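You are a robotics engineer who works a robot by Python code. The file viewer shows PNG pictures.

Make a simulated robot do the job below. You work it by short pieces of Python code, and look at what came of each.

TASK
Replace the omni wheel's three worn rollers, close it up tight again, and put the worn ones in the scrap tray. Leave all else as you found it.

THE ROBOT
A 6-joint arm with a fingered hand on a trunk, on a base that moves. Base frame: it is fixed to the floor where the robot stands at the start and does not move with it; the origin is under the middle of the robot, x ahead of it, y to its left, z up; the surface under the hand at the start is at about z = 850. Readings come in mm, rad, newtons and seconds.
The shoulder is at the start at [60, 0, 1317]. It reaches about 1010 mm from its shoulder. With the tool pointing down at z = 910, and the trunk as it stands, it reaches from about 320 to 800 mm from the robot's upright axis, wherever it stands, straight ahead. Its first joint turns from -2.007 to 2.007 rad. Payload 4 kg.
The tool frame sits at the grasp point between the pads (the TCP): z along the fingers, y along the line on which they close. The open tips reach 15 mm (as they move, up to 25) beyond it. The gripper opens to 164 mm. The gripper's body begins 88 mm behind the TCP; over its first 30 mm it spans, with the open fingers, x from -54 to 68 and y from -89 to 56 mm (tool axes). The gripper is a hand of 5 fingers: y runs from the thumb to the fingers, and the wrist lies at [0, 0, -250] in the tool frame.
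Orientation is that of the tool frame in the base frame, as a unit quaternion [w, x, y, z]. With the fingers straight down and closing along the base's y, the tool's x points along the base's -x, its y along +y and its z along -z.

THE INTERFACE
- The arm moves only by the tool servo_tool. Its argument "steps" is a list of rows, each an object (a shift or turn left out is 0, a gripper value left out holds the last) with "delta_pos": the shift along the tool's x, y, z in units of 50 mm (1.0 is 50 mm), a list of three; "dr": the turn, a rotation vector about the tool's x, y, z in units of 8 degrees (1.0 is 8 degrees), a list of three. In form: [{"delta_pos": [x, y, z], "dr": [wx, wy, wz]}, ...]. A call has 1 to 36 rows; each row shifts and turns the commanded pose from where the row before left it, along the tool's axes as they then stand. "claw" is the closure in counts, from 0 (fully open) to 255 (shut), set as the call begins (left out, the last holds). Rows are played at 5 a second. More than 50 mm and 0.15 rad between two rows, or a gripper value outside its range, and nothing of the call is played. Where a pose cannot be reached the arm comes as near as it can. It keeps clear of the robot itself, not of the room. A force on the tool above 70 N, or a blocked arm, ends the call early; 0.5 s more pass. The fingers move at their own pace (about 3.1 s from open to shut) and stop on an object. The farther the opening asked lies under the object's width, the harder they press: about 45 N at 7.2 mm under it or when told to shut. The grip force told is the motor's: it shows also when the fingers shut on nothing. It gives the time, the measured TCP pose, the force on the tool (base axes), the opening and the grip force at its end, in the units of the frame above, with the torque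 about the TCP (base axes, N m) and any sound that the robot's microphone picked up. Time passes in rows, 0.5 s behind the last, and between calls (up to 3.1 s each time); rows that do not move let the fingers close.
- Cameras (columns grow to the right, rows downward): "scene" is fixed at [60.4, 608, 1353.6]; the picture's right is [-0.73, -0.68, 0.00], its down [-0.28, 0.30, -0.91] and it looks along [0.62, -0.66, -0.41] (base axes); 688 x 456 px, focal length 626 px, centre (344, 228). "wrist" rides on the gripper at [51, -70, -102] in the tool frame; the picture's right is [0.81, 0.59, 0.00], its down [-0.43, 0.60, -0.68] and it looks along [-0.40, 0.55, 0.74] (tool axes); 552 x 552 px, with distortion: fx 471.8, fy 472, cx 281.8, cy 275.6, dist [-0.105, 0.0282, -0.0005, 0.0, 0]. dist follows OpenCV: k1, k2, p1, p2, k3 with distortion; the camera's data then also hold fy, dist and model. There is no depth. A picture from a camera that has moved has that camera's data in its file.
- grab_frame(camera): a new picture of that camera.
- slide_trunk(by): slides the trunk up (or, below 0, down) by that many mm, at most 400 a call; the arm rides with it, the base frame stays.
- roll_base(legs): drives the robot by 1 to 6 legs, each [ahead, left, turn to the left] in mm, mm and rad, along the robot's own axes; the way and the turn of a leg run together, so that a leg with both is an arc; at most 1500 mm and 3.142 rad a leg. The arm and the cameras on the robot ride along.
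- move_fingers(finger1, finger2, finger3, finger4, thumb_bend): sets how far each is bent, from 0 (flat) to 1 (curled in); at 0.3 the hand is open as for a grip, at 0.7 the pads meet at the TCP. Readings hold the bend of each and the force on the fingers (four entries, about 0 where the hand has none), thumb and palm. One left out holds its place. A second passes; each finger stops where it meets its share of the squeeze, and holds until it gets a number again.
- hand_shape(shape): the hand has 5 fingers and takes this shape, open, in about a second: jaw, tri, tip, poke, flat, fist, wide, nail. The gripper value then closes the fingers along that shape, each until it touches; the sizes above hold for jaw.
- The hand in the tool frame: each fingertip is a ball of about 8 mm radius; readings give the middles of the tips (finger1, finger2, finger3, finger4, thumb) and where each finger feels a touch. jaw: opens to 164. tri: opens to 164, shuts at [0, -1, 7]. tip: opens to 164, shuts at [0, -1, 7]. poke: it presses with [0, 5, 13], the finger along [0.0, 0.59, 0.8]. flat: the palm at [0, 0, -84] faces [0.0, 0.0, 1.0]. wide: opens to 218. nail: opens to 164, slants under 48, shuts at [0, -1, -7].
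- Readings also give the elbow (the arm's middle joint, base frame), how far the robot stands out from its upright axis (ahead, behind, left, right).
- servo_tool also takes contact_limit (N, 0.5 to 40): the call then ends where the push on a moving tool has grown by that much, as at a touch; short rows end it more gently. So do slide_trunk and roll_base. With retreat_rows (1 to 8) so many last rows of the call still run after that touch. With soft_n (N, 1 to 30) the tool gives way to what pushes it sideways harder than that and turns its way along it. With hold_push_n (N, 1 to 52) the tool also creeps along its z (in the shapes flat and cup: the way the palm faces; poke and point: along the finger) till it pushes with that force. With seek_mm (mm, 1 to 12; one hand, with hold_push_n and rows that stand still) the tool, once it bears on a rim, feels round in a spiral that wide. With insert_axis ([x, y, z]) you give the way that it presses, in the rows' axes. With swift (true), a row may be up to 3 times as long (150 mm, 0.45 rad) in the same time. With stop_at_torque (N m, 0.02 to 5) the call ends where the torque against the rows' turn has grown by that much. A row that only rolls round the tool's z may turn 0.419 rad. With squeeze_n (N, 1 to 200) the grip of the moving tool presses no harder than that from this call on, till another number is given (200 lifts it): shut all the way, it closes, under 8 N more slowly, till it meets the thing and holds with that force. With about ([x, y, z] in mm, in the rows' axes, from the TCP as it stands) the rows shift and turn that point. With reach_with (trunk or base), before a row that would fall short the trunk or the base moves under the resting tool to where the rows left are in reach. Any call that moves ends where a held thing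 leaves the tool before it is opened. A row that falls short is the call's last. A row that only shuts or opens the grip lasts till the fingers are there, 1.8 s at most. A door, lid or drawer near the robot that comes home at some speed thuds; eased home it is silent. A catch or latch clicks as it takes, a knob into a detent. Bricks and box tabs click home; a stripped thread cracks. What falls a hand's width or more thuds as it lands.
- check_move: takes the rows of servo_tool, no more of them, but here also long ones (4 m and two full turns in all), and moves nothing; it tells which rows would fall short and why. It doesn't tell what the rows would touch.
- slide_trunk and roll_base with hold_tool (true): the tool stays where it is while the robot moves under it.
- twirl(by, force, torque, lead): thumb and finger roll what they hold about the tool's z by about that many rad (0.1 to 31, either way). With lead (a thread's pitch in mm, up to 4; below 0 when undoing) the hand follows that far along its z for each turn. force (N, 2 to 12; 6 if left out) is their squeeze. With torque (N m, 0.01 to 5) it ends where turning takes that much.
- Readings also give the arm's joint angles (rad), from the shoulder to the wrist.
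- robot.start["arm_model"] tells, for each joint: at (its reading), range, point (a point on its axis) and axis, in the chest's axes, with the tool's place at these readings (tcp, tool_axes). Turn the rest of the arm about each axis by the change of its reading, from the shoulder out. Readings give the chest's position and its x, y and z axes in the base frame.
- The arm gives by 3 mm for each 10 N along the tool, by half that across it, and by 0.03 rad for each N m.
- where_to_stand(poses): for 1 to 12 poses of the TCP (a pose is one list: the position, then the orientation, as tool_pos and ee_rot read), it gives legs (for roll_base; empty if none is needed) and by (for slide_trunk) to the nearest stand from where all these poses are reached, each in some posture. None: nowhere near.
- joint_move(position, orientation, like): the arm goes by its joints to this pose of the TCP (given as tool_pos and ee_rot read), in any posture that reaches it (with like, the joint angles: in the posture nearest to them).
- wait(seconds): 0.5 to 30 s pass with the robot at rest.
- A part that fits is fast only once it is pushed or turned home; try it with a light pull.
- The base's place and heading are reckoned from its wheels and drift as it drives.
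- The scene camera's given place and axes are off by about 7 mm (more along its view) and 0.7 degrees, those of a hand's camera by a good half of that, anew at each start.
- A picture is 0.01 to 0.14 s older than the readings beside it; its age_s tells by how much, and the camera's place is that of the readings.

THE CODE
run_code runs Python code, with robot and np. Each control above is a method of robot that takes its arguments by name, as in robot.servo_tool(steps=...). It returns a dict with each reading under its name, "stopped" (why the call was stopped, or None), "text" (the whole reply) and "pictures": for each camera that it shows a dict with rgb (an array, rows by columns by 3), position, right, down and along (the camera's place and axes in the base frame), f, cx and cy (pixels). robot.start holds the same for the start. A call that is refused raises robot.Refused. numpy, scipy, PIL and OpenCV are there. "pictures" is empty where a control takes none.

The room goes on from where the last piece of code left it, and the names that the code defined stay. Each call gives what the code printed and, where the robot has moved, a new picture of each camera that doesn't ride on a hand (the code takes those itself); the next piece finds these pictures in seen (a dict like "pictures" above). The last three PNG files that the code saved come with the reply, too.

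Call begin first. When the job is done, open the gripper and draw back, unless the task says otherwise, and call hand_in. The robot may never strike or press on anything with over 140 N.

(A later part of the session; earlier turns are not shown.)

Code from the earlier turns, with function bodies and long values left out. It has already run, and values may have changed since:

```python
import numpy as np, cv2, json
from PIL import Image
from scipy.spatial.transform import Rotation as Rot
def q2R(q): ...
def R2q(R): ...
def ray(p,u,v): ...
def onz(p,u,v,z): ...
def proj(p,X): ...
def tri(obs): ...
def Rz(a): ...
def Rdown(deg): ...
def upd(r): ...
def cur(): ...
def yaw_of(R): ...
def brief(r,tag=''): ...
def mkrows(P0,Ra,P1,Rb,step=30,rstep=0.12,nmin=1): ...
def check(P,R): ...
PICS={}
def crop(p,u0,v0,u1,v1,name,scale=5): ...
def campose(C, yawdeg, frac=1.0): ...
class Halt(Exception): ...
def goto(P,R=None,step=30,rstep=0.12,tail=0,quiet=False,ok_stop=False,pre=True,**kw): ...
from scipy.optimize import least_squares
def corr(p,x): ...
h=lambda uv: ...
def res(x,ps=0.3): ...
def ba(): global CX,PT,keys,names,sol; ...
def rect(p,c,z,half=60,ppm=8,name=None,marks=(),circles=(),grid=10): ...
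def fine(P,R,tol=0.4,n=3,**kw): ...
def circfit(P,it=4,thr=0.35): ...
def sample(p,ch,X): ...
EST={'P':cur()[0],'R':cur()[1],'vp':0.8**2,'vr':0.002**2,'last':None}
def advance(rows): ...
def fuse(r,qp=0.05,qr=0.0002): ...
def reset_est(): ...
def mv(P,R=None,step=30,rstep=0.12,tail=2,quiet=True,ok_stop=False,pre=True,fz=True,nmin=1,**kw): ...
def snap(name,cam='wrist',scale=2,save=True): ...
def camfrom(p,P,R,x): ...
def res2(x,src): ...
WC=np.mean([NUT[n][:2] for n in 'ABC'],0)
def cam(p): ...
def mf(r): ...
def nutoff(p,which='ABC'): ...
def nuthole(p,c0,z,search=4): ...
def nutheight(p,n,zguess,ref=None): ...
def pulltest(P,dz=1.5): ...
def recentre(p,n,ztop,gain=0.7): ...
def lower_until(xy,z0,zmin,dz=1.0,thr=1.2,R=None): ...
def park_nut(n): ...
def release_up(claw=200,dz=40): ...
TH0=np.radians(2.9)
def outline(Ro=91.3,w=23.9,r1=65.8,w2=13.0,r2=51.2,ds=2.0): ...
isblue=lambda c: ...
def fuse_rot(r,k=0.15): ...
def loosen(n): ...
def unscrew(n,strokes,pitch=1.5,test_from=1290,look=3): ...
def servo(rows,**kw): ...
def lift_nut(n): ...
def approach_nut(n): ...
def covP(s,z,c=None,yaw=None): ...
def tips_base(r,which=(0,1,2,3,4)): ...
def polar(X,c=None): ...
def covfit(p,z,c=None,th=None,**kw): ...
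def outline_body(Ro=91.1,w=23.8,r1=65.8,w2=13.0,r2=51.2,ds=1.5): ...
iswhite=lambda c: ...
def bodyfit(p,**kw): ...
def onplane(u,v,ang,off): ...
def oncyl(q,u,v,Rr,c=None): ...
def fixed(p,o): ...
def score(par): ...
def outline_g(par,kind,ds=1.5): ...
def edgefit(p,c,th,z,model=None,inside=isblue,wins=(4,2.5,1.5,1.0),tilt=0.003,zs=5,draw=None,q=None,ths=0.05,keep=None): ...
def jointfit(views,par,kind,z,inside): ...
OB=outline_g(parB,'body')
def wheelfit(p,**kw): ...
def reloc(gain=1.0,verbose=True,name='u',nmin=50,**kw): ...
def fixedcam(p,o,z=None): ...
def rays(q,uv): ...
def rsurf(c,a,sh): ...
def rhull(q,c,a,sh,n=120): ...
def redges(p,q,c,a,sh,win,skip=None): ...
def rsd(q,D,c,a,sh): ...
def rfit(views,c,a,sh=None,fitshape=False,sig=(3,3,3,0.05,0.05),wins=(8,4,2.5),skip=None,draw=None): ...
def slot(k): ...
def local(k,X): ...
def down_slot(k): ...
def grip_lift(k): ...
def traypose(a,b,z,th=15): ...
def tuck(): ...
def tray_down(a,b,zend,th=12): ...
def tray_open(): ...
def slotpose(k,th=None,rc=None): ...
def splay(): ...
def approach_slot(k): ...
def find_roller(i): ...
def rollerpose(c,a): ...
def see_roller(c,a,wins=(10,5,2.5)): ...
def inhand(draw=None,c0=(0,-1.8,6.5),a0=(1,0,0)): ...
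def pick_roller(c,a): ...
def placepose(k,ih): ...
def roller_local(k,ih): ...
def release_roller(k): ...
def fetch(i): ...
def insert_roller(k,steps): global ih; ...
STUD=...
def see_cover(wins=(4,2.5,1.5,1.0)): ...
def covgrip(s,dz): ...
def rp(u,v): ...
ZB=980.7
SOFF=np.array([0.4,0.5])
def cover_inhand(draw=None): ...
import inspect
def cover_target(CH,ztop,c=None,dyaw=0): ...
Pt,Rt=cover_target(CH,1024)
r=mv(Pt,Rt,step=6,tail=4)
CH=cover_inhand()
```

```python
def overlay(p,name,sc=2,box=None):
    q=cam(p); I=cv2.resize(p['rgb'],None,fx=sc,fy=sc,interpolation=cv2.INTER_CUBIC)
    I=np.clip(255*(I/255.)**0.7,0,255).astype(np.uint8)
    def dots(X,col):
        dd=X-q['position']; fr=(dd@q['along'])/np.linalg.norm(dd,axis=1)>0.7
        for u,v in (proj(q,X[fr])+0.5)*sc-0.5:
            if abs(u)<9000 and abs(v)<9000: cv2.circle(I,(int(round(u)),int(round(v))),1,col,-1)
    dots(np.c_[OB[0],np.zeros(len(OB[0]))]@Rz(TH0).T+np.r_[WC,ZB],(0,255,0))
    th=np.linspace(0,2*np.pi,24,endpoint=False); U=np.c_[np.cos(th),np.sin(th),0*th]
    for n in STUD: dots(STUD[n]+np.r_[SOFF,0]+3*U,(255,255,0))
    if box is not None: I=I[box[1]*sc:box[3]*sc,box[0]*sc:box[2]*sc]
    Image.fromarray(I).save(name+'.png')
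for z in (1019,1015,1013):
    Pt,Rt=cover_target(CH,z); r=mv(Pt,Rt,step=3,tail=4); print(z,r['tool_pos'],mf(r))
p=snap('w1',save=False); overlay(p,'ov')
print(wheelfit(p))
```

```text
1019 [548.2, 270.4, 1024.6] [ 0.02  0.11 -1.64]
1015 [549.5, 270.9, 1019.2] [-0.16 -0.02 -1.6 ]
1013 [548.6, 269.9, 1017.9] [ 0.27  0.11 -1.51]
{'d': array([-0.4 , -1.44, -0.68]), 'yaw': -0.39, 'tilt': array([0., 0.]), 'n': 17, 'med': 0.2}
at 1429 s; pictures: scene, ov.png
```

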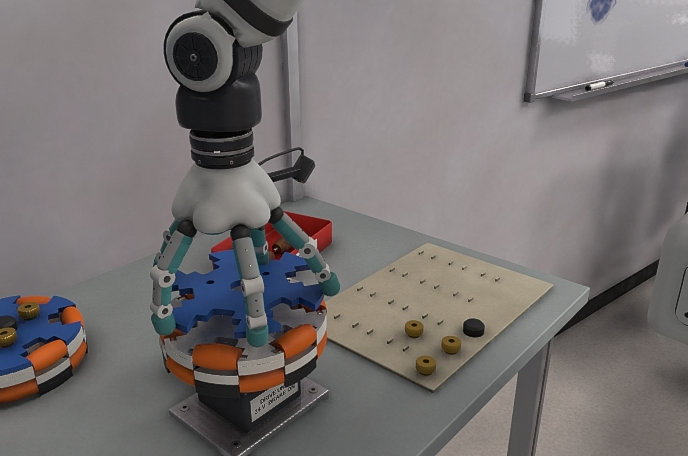

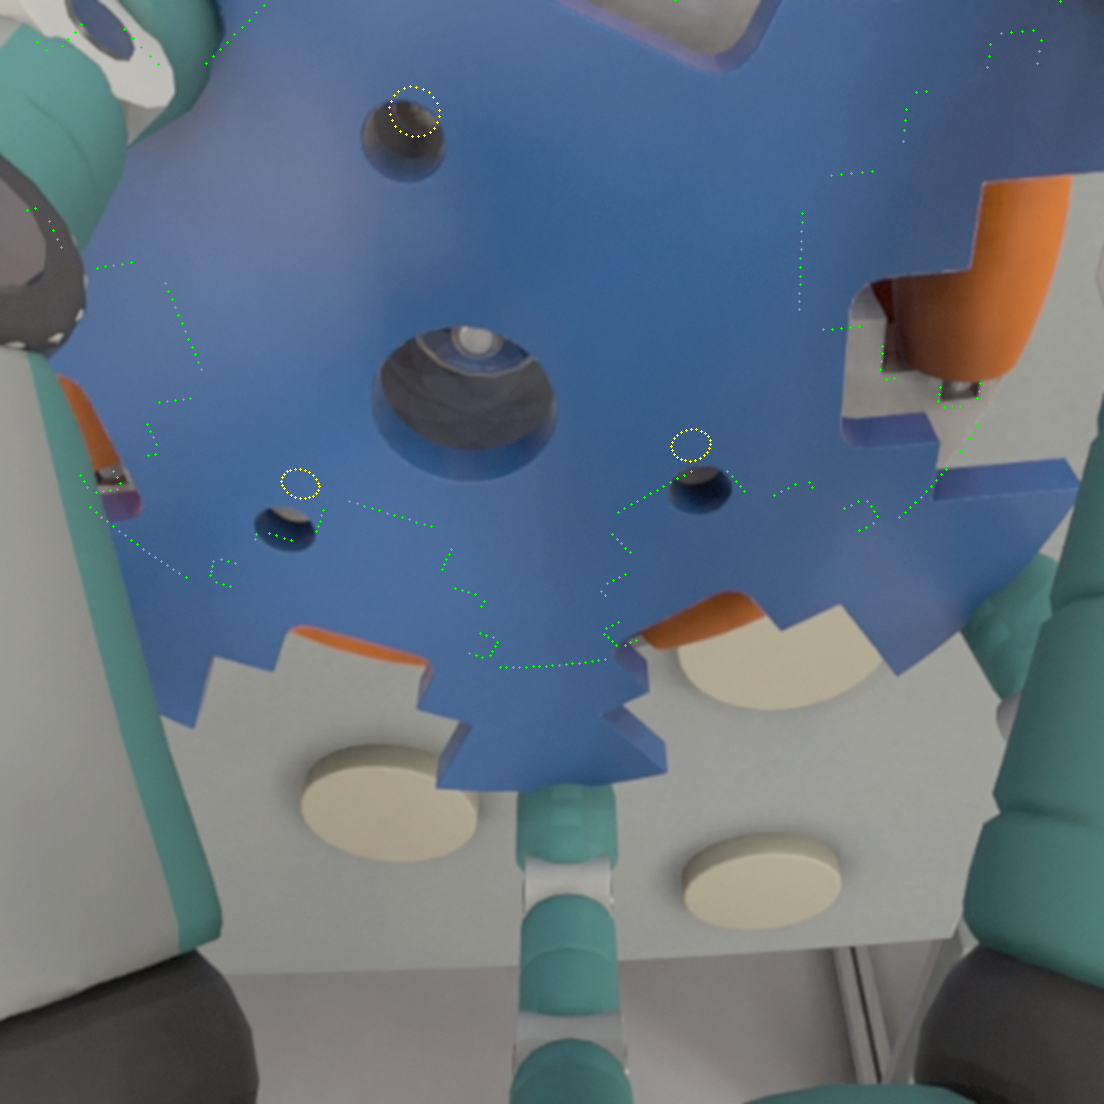

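```python
print(list(PICS.keys()))
def zoom(p,box,sc,g=0.6,marks=()):
    q=cam(p); x0,y0,x1,y1=box
    I=cv2.resize(p['rgb'][y0:y1,x0:x1],None,fx=sc,fy=sc,interpolation=cv2.INTER_CUBIC)
    I=np.clip(255*(I/255.)**g,0,255).astype(np.uint8)
    for X,col in marks:
        for u,v in (proj(q,X)-[x0,y0]+0.5)*sc-0.5:
            if abs(u)<9000 and abs(v)<9000: cv2.circle(I,(int(round(u)),int(round(v))),1,col,-1)
    return I
th=np.linspace(0,2*np.pi,32,endpoint=False); U3=np.c_[np.cos(th),np.sin(th),0*th]
OBW=np.c_[OB[0],np.zeros(len(OB[0]))]@Rz(TH0).T+np.r_[WC,ZB]
mk=[(OBW,(0,255,0)),(STUD['B']+np.r_[SOFF,0]+3*U3,(255,255,0))]
a=zoom(p,(170,35,240,105),8,marks=mk); b=zoom(p,(200,140,270,210),8,marks=mk); c=zoom(p,(430,150,500,220),8,marks=mk); d=zoom(p,(15,195,85,265),8,marks=mk)
Image.fromarray(np.vstack([np.hstack([a,b]),np.hstack([d,c])])).save('z.png')
```

```text
['w1', 'w2', 'w3', 'w4', 'w5', 'w6', 'w7', 'w8', 'w9', 'w0', 'a1', 'a2', 'a3', 'c0', 'c1', 'c2', 'c3', 'c4', 'c5', 'c6', 'c7', 'c8', 'c9', 'c10', 'c11', 'd0', 'd1', 'd2', 'd3', 'd4', 'd5', 'd6', 'd7', 'd8', 'd9', 'd10', 'd11', 'd12', 'd13', 'd14', 'g0', 'u', 'k0', 'k1', 'cv0', 'cv1', 'o1', 'o2', 'b0', 'b1', 'b2', 'b3', 'b4', 'b5', 'b6', 'b7', 'o3', 'o4', 'w_now']
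at 1429 s; pictures: z.png
```

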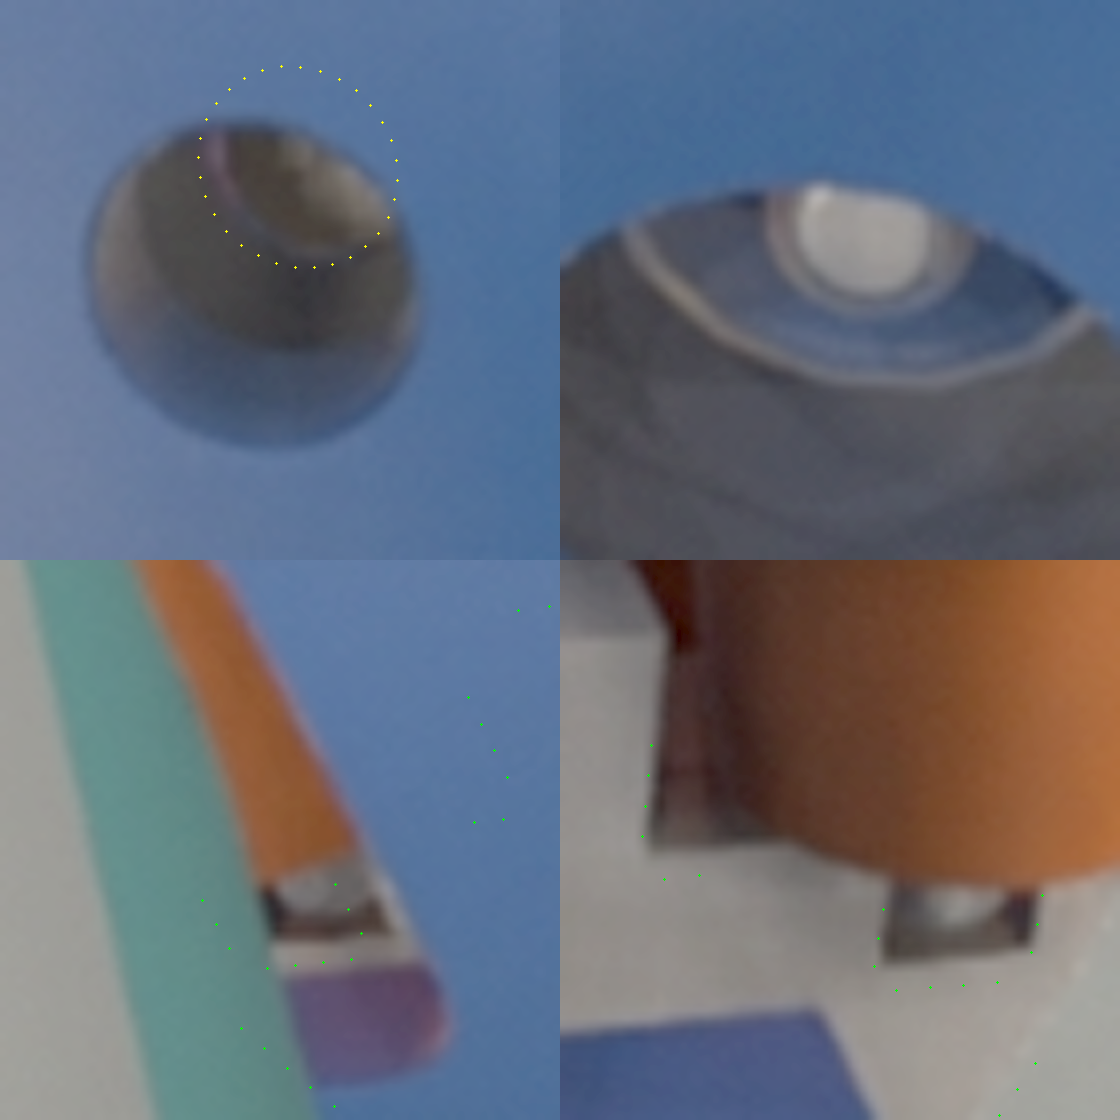

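```python
o=wheelfit(p,draw='fit'); print(o)
def shifted(X,d,yaw):
    c=np.r_[WC,ZB]; return (X-c)@Rz(np.radians(yaw)).T+c+d
def four(p,d,yaw,zs=988):
    mk=[(shifted(OBW,d,yaw),(0,255,0)),(shifted(STUD['B']+np.r_[SOFF,0]+3*U3,d,yaw),(255,255,0)),(shifted(np.r_[WC+SOFF,zs]+11.3*U3,d,yaw),(255,0,0))]
    a=zoom(p,(170,35,240,105),8,marks=mk); b=zoom(p,(200,140,270,210),8,marks=mk); c=zoom(p,(430,150,500,220),8,marks=mk); e=zoom(p,(15,195,85,265),8,marks=mk)
    Image.fromarray(np.vstack([np.hstack([a,b]),np.hstack([e,c])])).save('z.png')
four(p,o['d'],o['yaw'])
for k in ('o3','o4','b0'):
    print(k,PICS[k]['est'][0],yaw_of(PICS[k]['est'][1]))
```

```text
{'d': array([-0.4 , -1.44, -0.68]), 'yaw': -0.39, 'tilt': array([0., 0.]), 'n': 17, 'med': 0.2}
o3 [ 568.19  247.85 1081.66] -171.37139639042687
o4 [ 549.43  240.76 1047.06] 29.959973225739763
b0 [ 561.14  250.96 1034.96] -169.9689319253847
at 1429 s; pictures: fit.png, z.png
```

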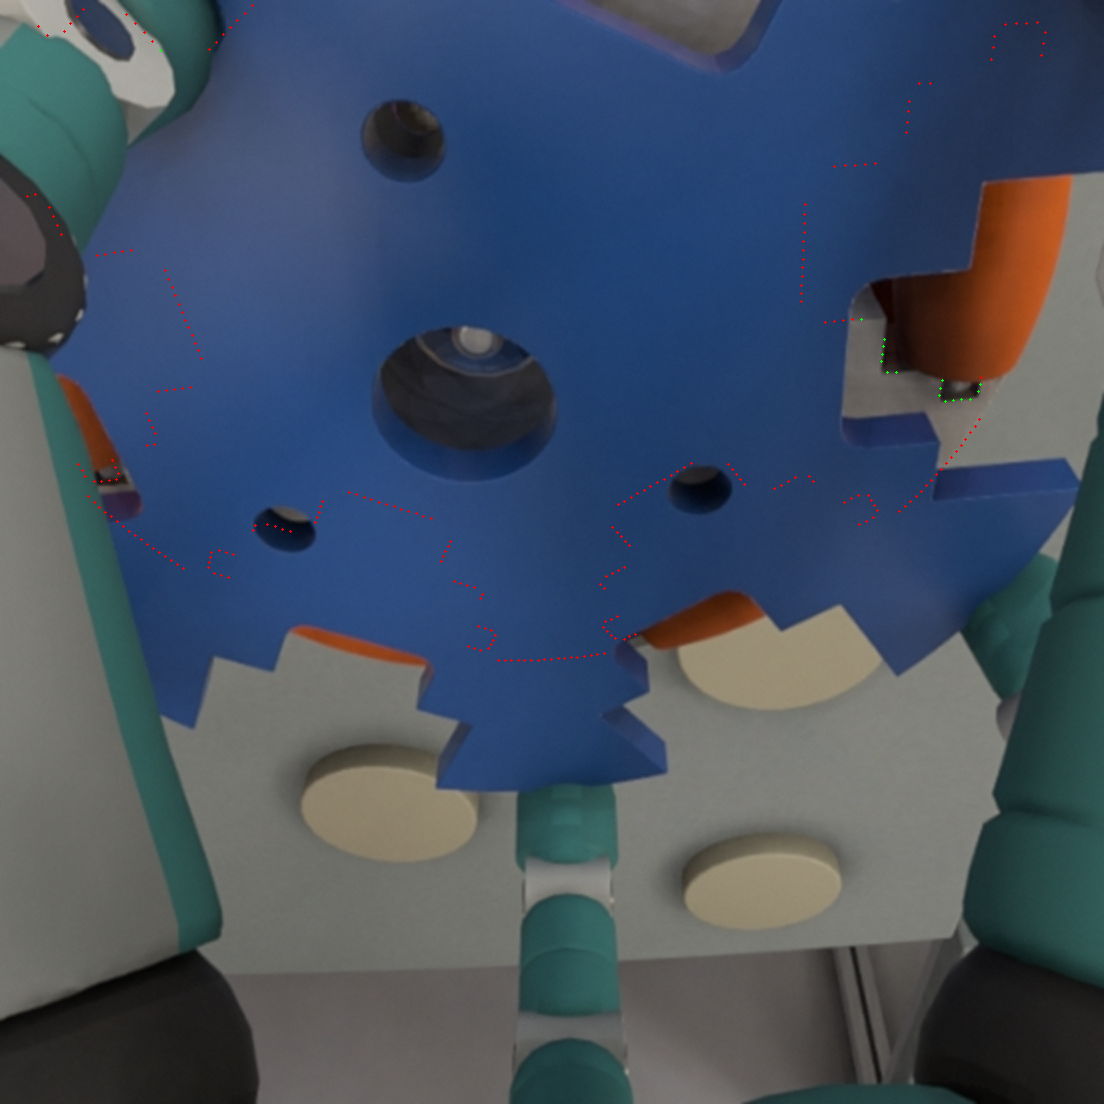

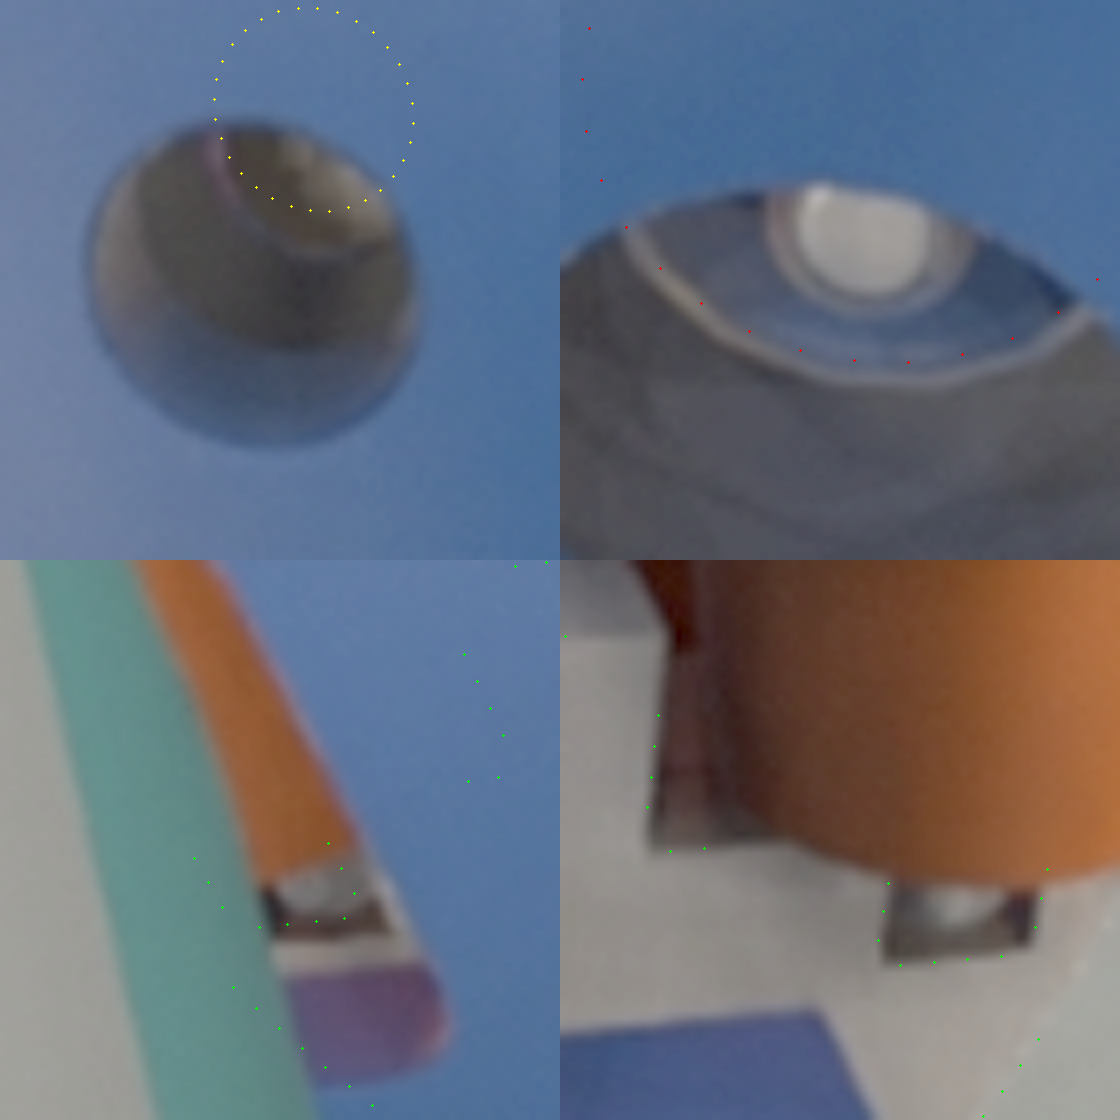

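```python
p4=PICS['o4']; o4=edgefit(p4,WC,TH0,ZB,model=OB,inside=iswhite); print(o4)
q4=fixedcam(p4,o4); q4.pop('est',None)
def zoomq(p,q,box,sc,g=0.6,marks=()):
    x0,y0,x1,y1=box
    I=cv2.resize(p['rgb'][y0:y1,x0:x1],None,fx=sc,fy=sc,interpolation=cv2.INTER_CUBIC)
    I=np.clip(255*(I/255.)**g,0,255).astype(np.uint8)
    for X,col in marks:
        for u,v in (proj(q,X)-[x0,y0]+0.5)*sc-0.5:
            if abs(u)<9000 and abs(v)<9000: cv2.circle(I,(int(round(u)),int(round(v))),1,col,-1)
    return I
mk=[(OBW,(0,255,0)),(STUD['B']+np.r_[SOFF,0]+3*U3,(255,255,0)),(np.r_[WC+SOFF,988]+11.3*U3,(255,0,0))]
ub=proj(q4,STUD['B'][None])[0].astype(int); uh=proj(q4,np.r_[WC,988][None])[0].astype(int); print(ub,uh)
a=zoomq(p4,q4,(ub[0]-35,ub[1]-35,ub[0]+35,ub[1]+35),8,g=1,marks=mk); b=zoomq(p4,q4,(uh[0]-35,uh[1]-35,uh[0]+35,uh[1]+35),8,g=1,marks=mk)
Image.fromarray(np.hstack([a,b])).save('z.png')
L=OB[0]; s=L[(L[:,0]>55)&(L[:,1]>15)&(L[:,1]<40)]; print(np.round(s,1).tolist())
```

```text
{'d': array([0.11, 0.01, 1.02]), 'yaw': -0.01, 'tilt': array([ 0.01, -0.14]), 'n': 340, 'med': 0.09}
[236 119] [258 189]
[[66.6, 24.1], [68.1, 24.1], [65.4, 17.3], [65.4, 18.8], [65.4, 20.3], [65.4, 21.8], [77.6, 31.1], [79.1, 31.1], [80.6, 31.1], [82.1, 31.1], [76.4, 26.7], [76.4, 28.2], [76.4, 29.7], [83.4, 26.7], [83.4, 28.2], [83.4, 29.7], [85.2, 34.5], [84.6, 35.9], [84.0, 37.3], [83.4, 38.7]]
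at 1429 s; pictures: z.png
```

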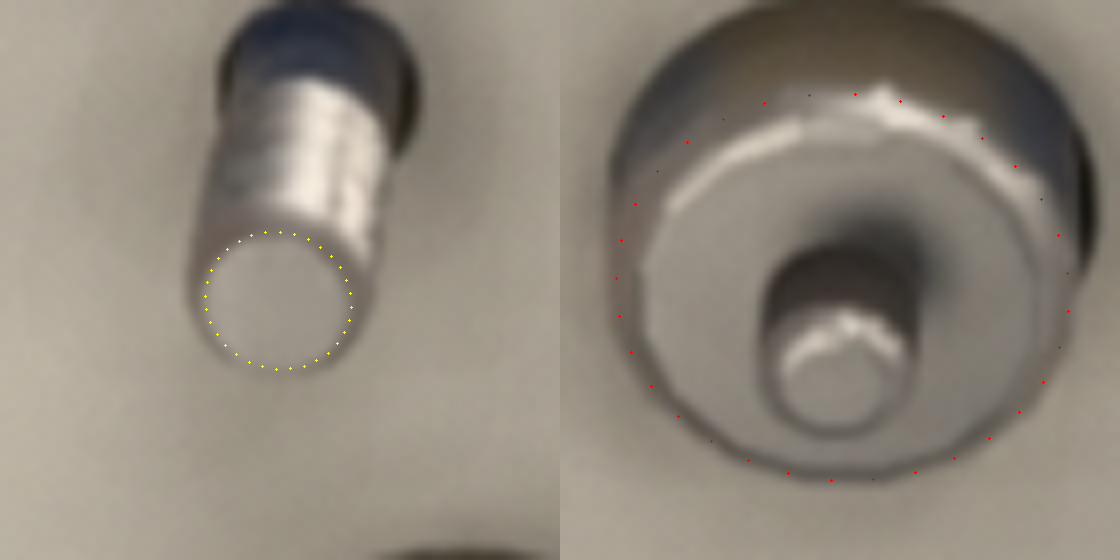

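```python
def unz(pt,box,org,sc=8): return (np.array(pt,float)-org+0.5)/sc-0.5+box
q=cam(p)
Bw=lambda xy:np.r_[xy,0]@Rz(TH0).T+np.r_[WC,ZB]
corners=[(Bw([65.4,24.1]),unz((647,853),(430,150),(560,560))),(Bw([76.4,31.1]),unz((882,966),(430,150),(560,560))),(Bw([83.4,31.1]),unz((1035,950),(430,150),(560,560))),(Bw([-76.4,31.1]),unz((395,936),(15,195),(0,560)))]
stud=unz([(203,150),(222,205),(255,240),(300,260),(350,260),(385,245)],(170,35),(0,0))
hub=unz([(622,240),(680,310),(760,362),(840,386),(930,390),(1020,362),(1090,322)],(200,140),(560,0))
thf=np.linspace(0,2*np.pi,1440); UF=np.c_[np.cos(thf),np.sin(thf),0*thf]
def res(x):
    e=[]
    for X,uv in corners: e+=list(proj(q,shifted(X[None],x[:3],x[3]))[0]-uv)
    for C,rr,pts in ((STUD['B']+np.r_[SOFF,0],3.5,stud),(np.r_[WC+SOFF,988],11.3,hub)):
        uv=proj(q,shifted(C+rr*UF,x[:3],x[3])); c=uv.mean(0)
        for t in pts:
            d=np.linalg.norm(uv-t,axis=1); j=d.argmin(); tg=uv[(j+1)%1439]-uv[j-1]; nn=np.array([tg[1],-tg[0]]); nn/=np.linalg.norm(nn); e.append((t-uv[j])@nn*0.6)
    return np.array(e)
s=least_squares(res,np.zeros(4),diff_step=None); print(s.x,np.round(s.fun,1))
four(p,s.x[:3],s.x[3]); FX=s.x
```

```text
[   3.73   62.25 -105.12  157.95] [ -57.9  -35.9  -64.6  -56.   -72.5  -50.9   67.3 -166.9 -107.2 -102.8
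  -99.6  -97.4  -96.6  -97.2  -20.6  -17.4  -13.6   -9.9   -6.    -1.6
    1.4]
at 1429 s; pictures: z.png
```

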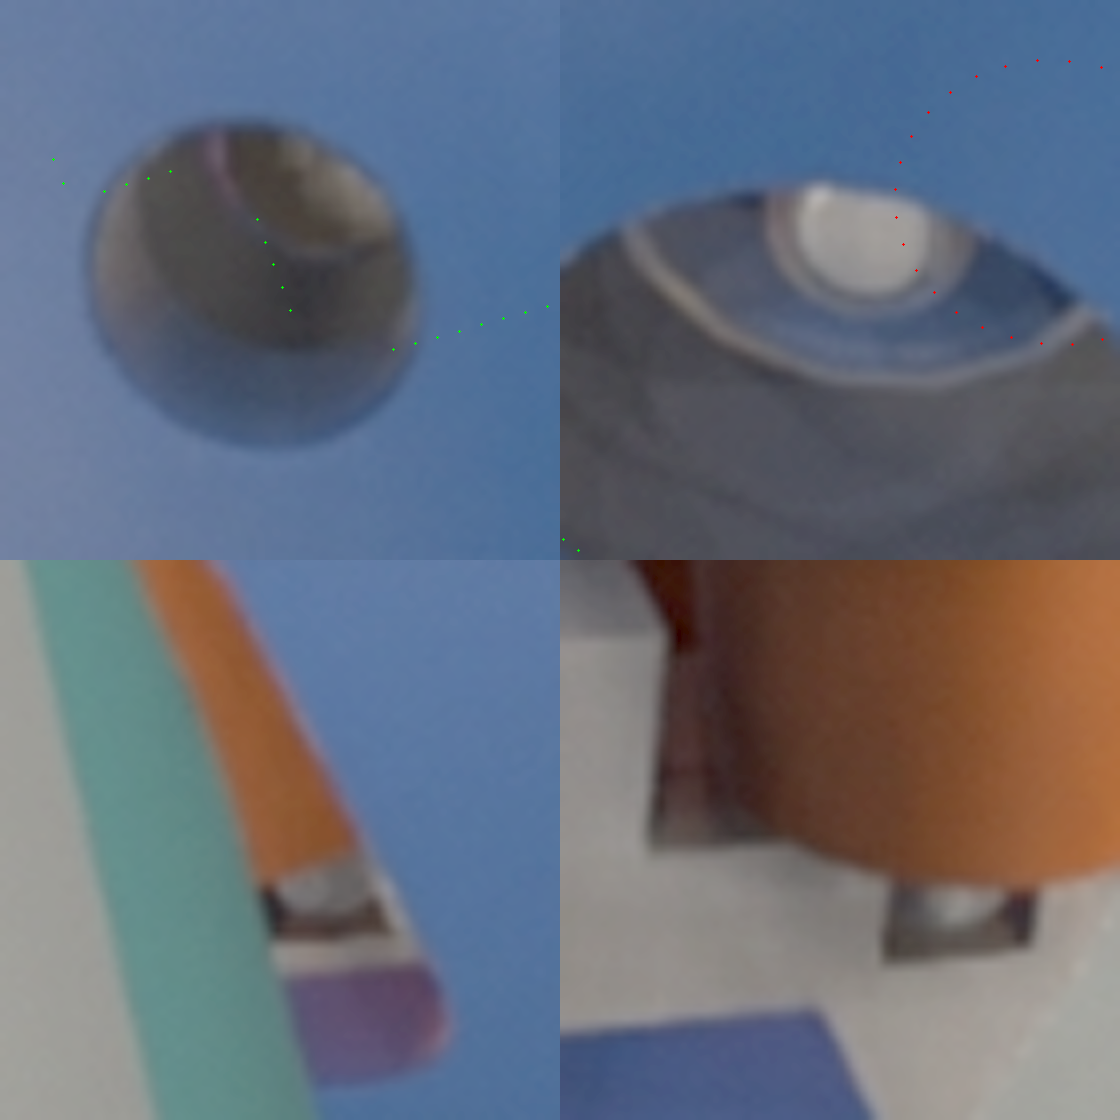

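```python
corners=[(Bw([-65.4,24.1]),unz((647,853),(430,150),(560,560))),(Bw([-76.4,31.1]),unz((882,966),(430,150),(560,560))),(Bw([-83.4,31.1]),unz((1035,950),(430,150),(560,560))),(Bw([76.4,31.1]),unz((395,936),(15,195),(0,560)))]
s=least_squares(res,np.zeros(4)); print(s.x,np.round(s.fun,1))
four(p,s.x[:3],s.x[3]); FX=s.x
```

```text
[-0.55 -0.25 -1.04  0.26] [ 0.2  0.5 -0.3  0.2  0.1  0.4  0.1  0.9  0.3  0.2  0.2  0.1  0.  -0.1
 -0.6 -0.6 -0.7 -0.6 -0.7 -0.3 -0.5]
at 1429 s; pictures: z.png
```

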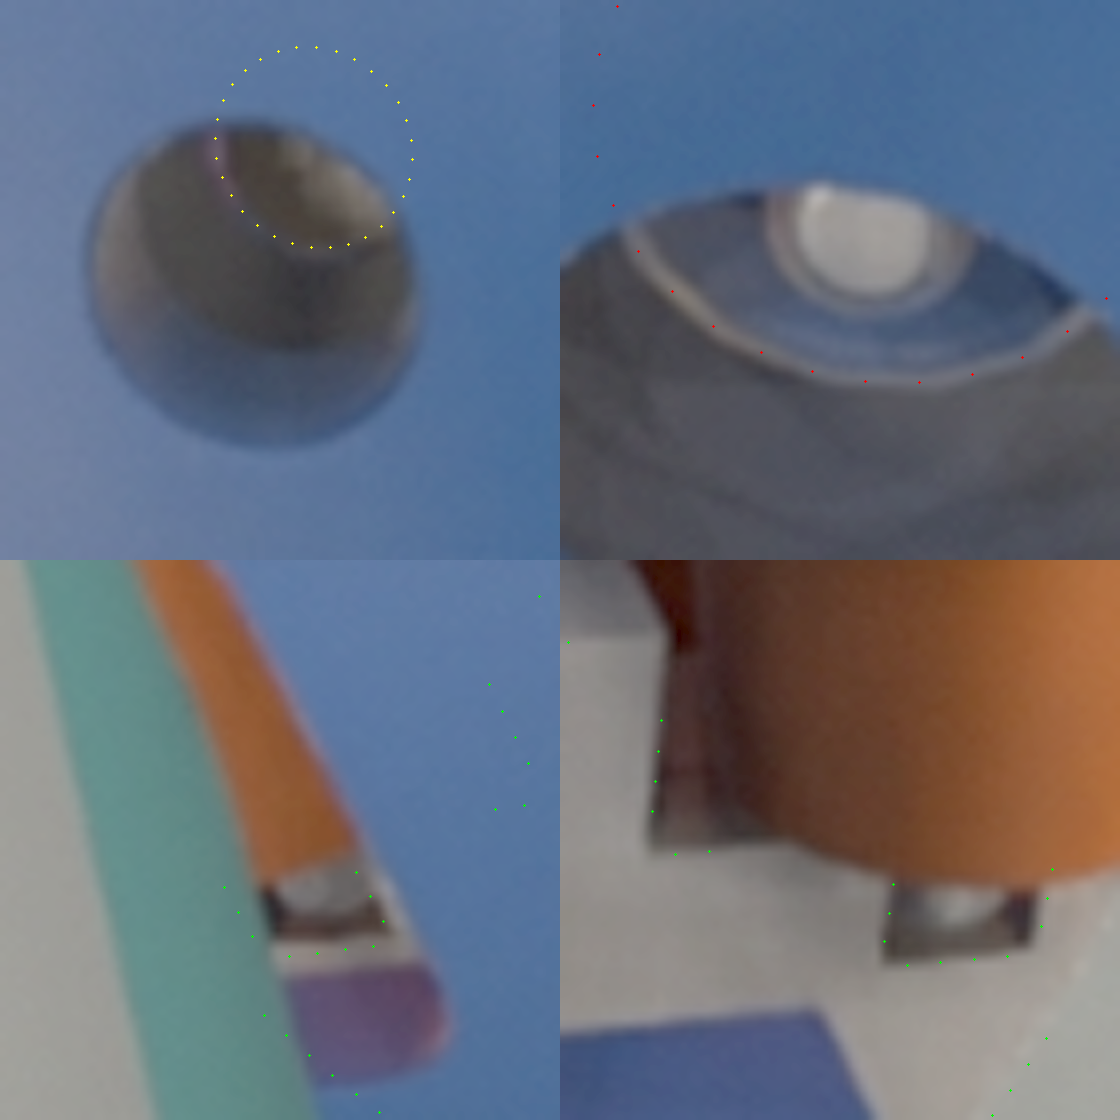

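```python
def applyfix(d,yaw,gain=1.0):
    rv=np.radians([0,0,yaw]); c=np.r_[WC,ZB]
    EST['P']=EST['P']-gain*(np.array(d)+np.cross(rv,EST['P']-c)); EST['R']=Rot.from_rotvec(-gain*rv).as_matrix()@EST['R']
applyfix(FX[:3],FX[3])
CH=cover_inhand(); print(CH[0],CH[2])
for z in (1012,1010.5,1009.5,1008.5,1007.5,1006.5,1005.5,1004.5):
    Pt,Rt=cover_target(CH,z); r=mv(Pt,Rt,step=1.5,tail=3,fz=False,pre=False); f=mf(r); print(z,r['tool_pos'],f,r['moment'])
    if f[2]>0.5 or np.hypot(*f[:2])>2.5: print('contact'); break
p=snap('w1',save=False); overlay(p,'ov'); print(cover_inhand())
```

```text
[ -1.24 -23.49   3.52] {'d': array([ 1.24, -1.59,  0.08]), 'yaw': 0.74, 'tilt': array([-0.11,  0.05]), 'n': 176, 'med': 0.23}
1012 [548.8, 270.6, 1017.2] [-0.12  0.17 -1.63] [-0.02, 0.0, 0.02]
1010.5 [548.8, 271.1, 1016.2] [-0.15  0.06 -1.41] [0.0, 0.02, -0.01]
1009.5 [548.4, 270.6, 1013.5] [ 0.02  0.09 -1.59] [0.03, 0.05, 0.01]
1008.5 [547.7, 271.6, 1013.2] [-0.1   0.09 -1.56] [0.05, 0.0, -0.02]
1007.5 [548.6, 270.1, 1011.7] [-0.13  0.   -1.23] [0.03, 0.0, 0.03]
1006.5 [548.4, 271.0, 1010.4] [-0.1  -0.01 -1.57] [0.03, 0.03, 0.01]
1005.5 [547.5, 270.5, 1009.6] [-0.23 -0.03 -1.53] [0.07, 0.01, 0.0]
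1004.5 [548.4, 271.2, 1008.9] [ 0.23 -0.18 -1.66] [0.03, 0.0, 0.01]
(array([ -1.28, -23.58,   3.46]), array([[-0.87, -0.49, -0.  ],
       [-0.49,  0.87,  0.  ],
       [ 0.  ,  0.  , -1.  ]]), {'d': array([ 1.28, -1.68,  0.14]), 'yaw': 0.7, 'tilt': array([-0.07,  0.13]), 'n': 186, 'med': 0.26})
at 1440 s; pictures: scene, ov.png
```

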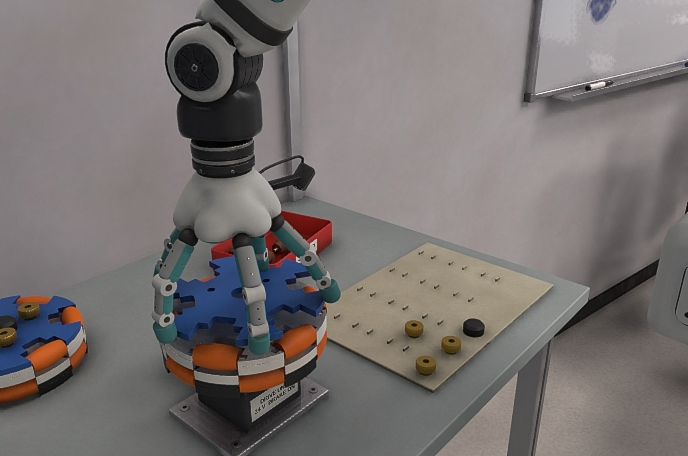

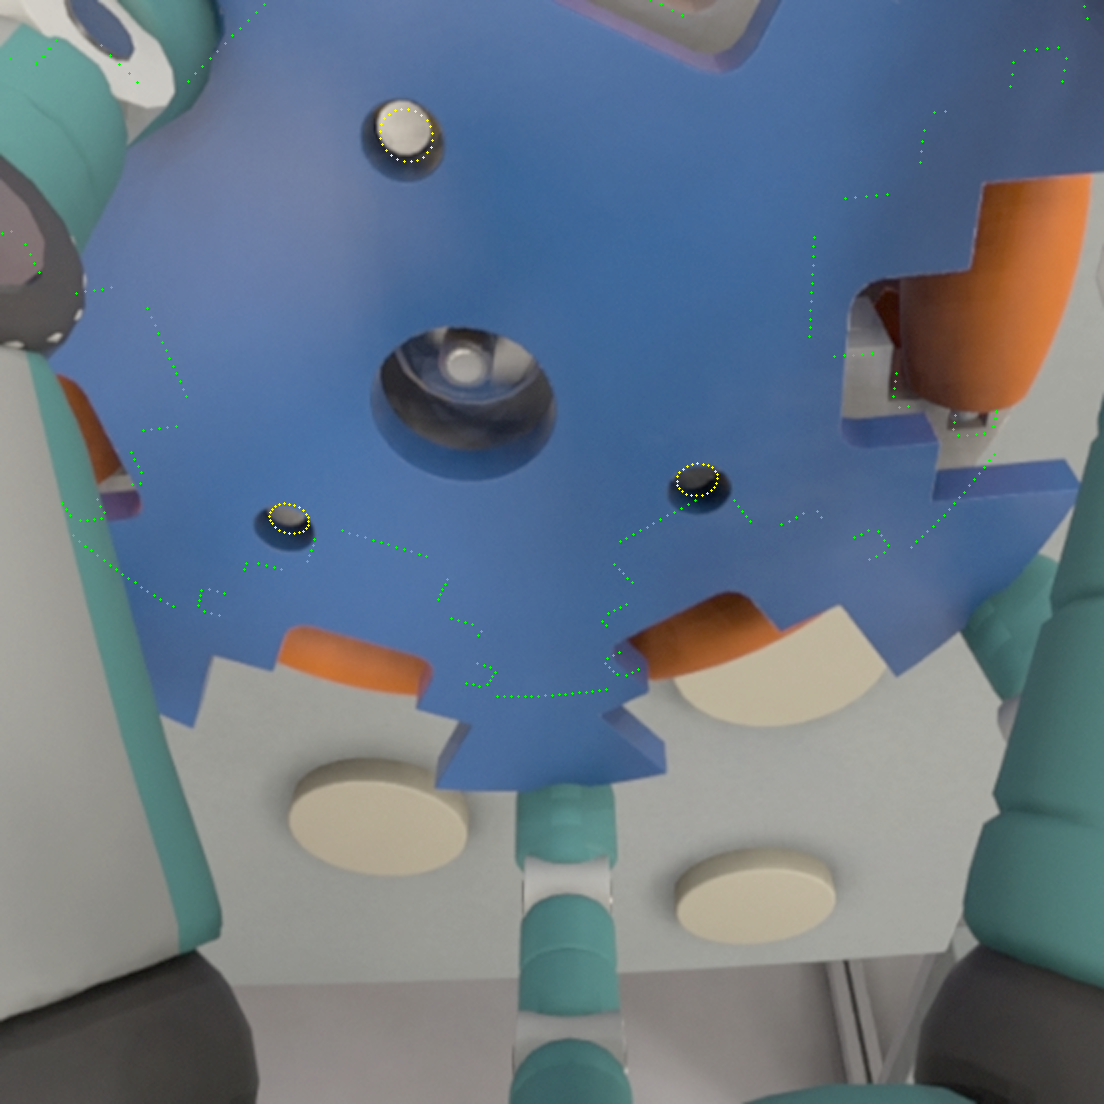

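```python
for z in (1003,1001.5,1000,998.5,997,996):
    Pt,Rt=cover_target(CH,z); r=mv(Pt,Rt,step=1.5,tail=3,fz=False,pre=False); f=mf(r); print(z,r['tool_pos'],f,r['moment'])
    if f[2]>0.5 or np.hypot(*f[:2])>2.5: print('contact'); break
p=snap('w1',save=False); overlay(p,'ov'); print(cover_inhand()[2]); print(wheelfit(p))
```

```text
1003 [546.8, 270.2, 1008.8] [-0.07 -0.18 -1.36] [0.01, 0.01, 0.01]
1001.5 [548.3, 270.9, 1006.3] [-0.13 -0.66 -1.47] [0.03, 0.03, 0.0]
1000 [547.2, 271.4, 1005.6] [-0.08  0.12 -1.6 ] [0.03, 0.05, 0.01]
998.5 [548.2, 270.2, 1003.3] [ 0.06 -0.66 -1.62] [0.04, -0.01, -0.02]
997 [548.1, 271.7, 1003.2] [ 0.01 -0.41 -1.38] [-0.02, 0.03, -0.03]
996 [548.4, 271.3, 1002.0] [ 0.02 -0.33 -1.25] [0.03, 0.01, -0.01]
{'d': array([ 1.27, -1.69,  0.09]), 'yaw': 0.67, 'tilt': array([-0.11,  0.14]), 'n': 187, 'med': 0.24}
None
at 1448 s; pictures: scene, ov.png
```

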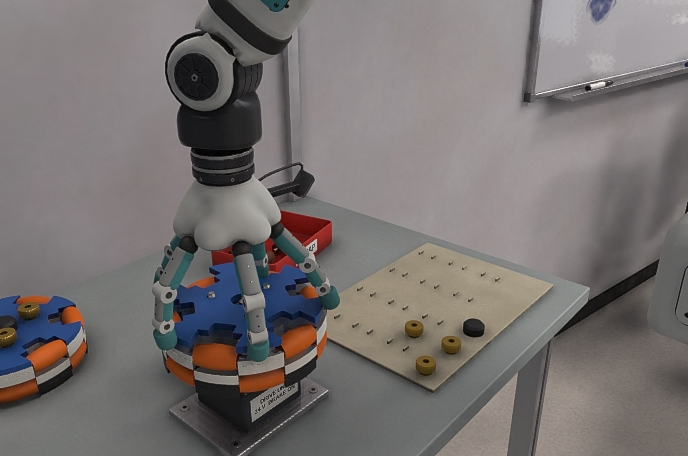

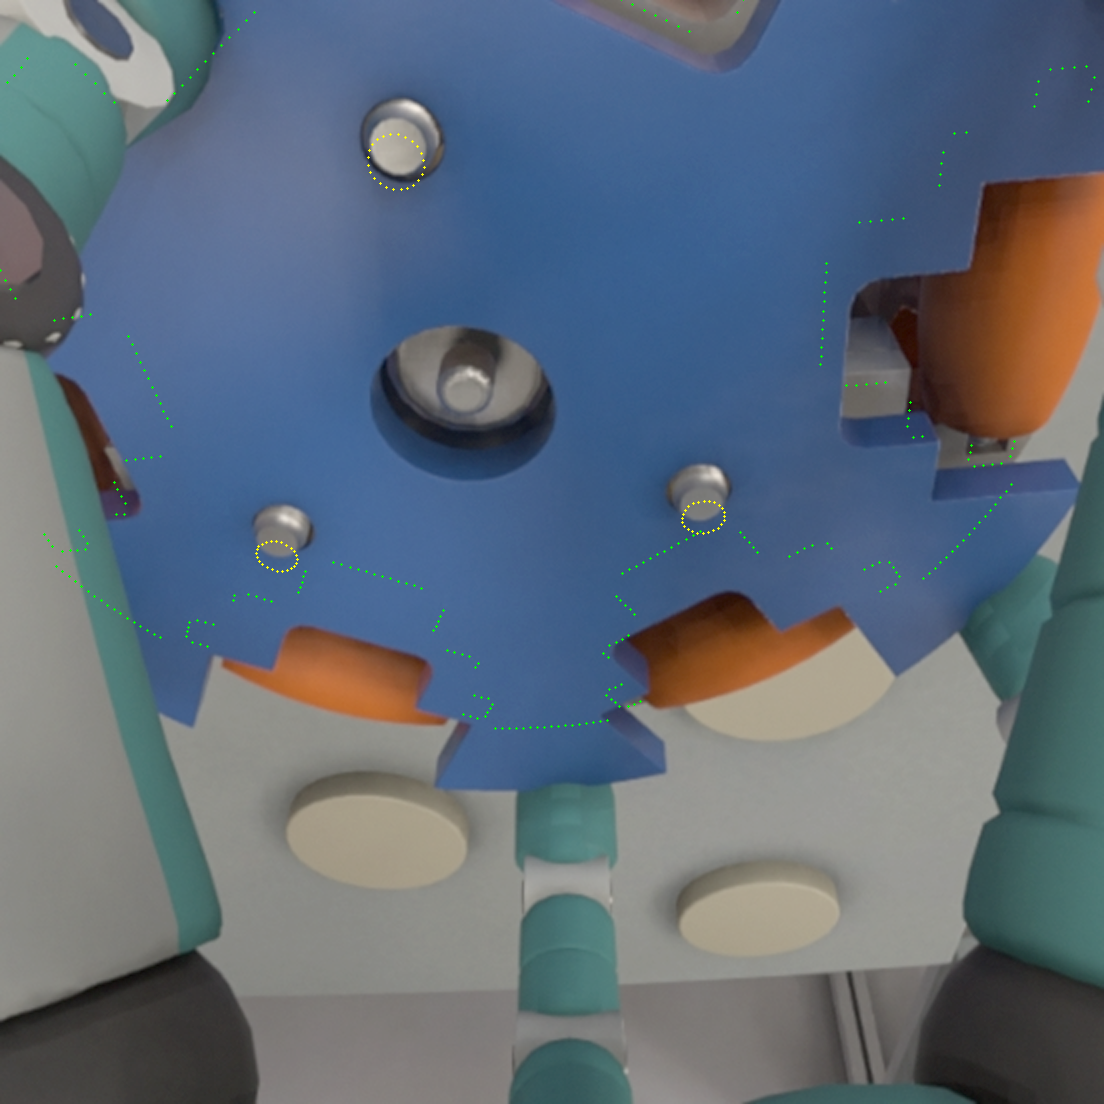

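```python
EST['P'][2]+=2.4
for z in (997,995.5,994,992.5,991,990,989,988,987,986,985,984):
    Pt,Rt=cover_target(CH,z); r=mv(Pt,Rt,step=1.5,tail=3,fz=False,pre=False); f=mf(r); print(z,round(Pt[2],1),r['tool_pos'],f,r['moment'])
    if f[2]>0.8 or np.hypot(*f[:2])>3: print('contact'); break
p=snap('w1',save=False); overlay(p,'ov'); print(cover_inhand()[2])
```

```text
997 1000.6 [547.9, 270.5, 1001.1] [ 0.08 -0.47 -1.58] [0.02, -0.01, -0.01]
995.5 999.1 [547.7, 270.1, 999.5] [ 0.01 -0.26 -1.43] [0.01, 0.05, 0.0]
994 997.6 [547.3, 270.3, 997.9] [ 0.08  0.14 -0.65] [-0.06, -0.08, 0.04]
992.5 996.1 [549.3, 271.4, 996.4] [-0.32 -0.48  1.13] [-0.16, -0.18, -0.05]
contact
{'d': array([ 1.21, -1.69,  0.3 ]), 'yaw': 0.65, 'tilt': array([-0.39,  0.05]), 'n': 196, 'med': 0.27}
at 1453 s; pictures: scene, ov.png
```

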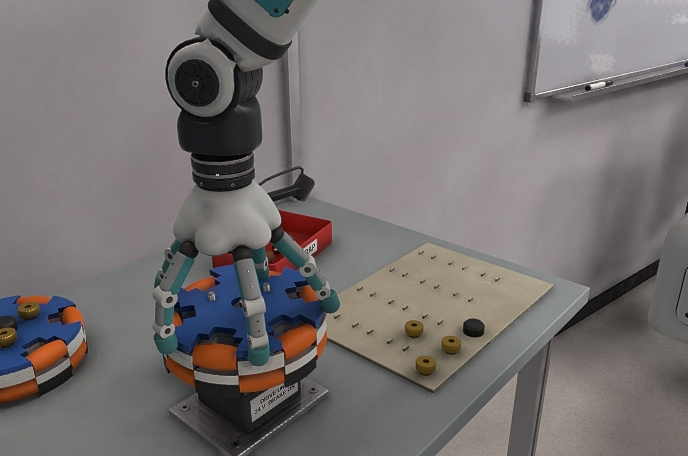

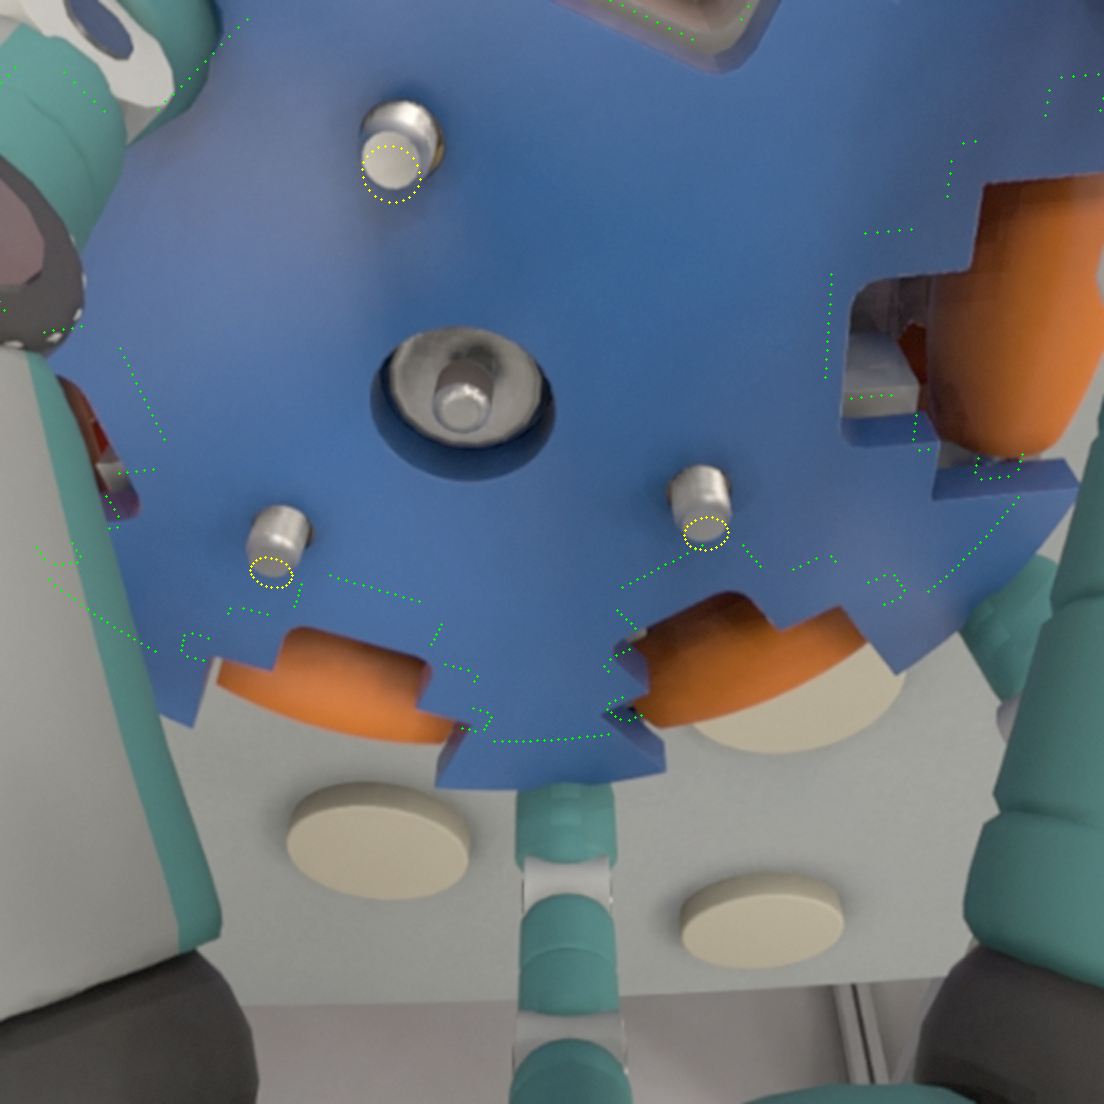

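```python
Pt,Rt=cover_target(CH,994.7); r=mv(Pt,Rt,step=1.5,tail=4,fz=False,pre=False); print(r['tool_pos'],mf(r),r['moment'])
CH=cover_inhand(); print(CH[0],CH[2])
p=snap('w1',save=False); q=cam(p)
Cc=EST['P']+EST['R']@CH[0]; Rc=EST['R']@CH[1]; print(Cc, np.degrees(Rot.from_matrix(Rc).as_rotvec()))
HOLE={n:Cc+Rc@np.array([36*np.cos(np.radians(a)),36*np.sin(np.radians(a)),0]) for n,a in (('A',30),('C',150),('B',270))}
tiles=[]
for n in 'ABC':
    u=proj(q,HOLE[n][None])[0].astype(int); box=(u[0]-25,u[1]-20,u[0]+25,u[1]+35); print(n,box)
    tiles.append(zoom(p,box,8,g=0.8,marks=[(HOLE[n]+4.5*U3,(0,255,0))]))
Image.fromarray(np.hstack(tiles)).save('z.png')
Image.fromarray(zoom(p,(250,0,430,60),6,g=0.7)).save('z2.png')
```

```text
[549.2, 270.5, 997.6] [-0.05 -0.36 -0.29] [-0.04, -0.06, -0.03]
[ -1.17 -23.67   3.5 ] {'d': array([ 1.17, -1.77,  0.1 ]), 'yaw': 0.68, 'tilt': array([-0.27,  0.07]), 'n': 195, 'med': 0.26}
[561.55 251.13 994.63] [-0.14 -0.07  2.84]
A (np.int64(117), np.int64(243), np.int64(167), np.int64(298))
B (np.int64(176), np.int64(50), np.int64(226), np.int64(105))
C (np.int64(323), np.int64(224), np.int64(373), np.int64(279))
at 1455 s; pictures: scene, z.png, z2.png
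```

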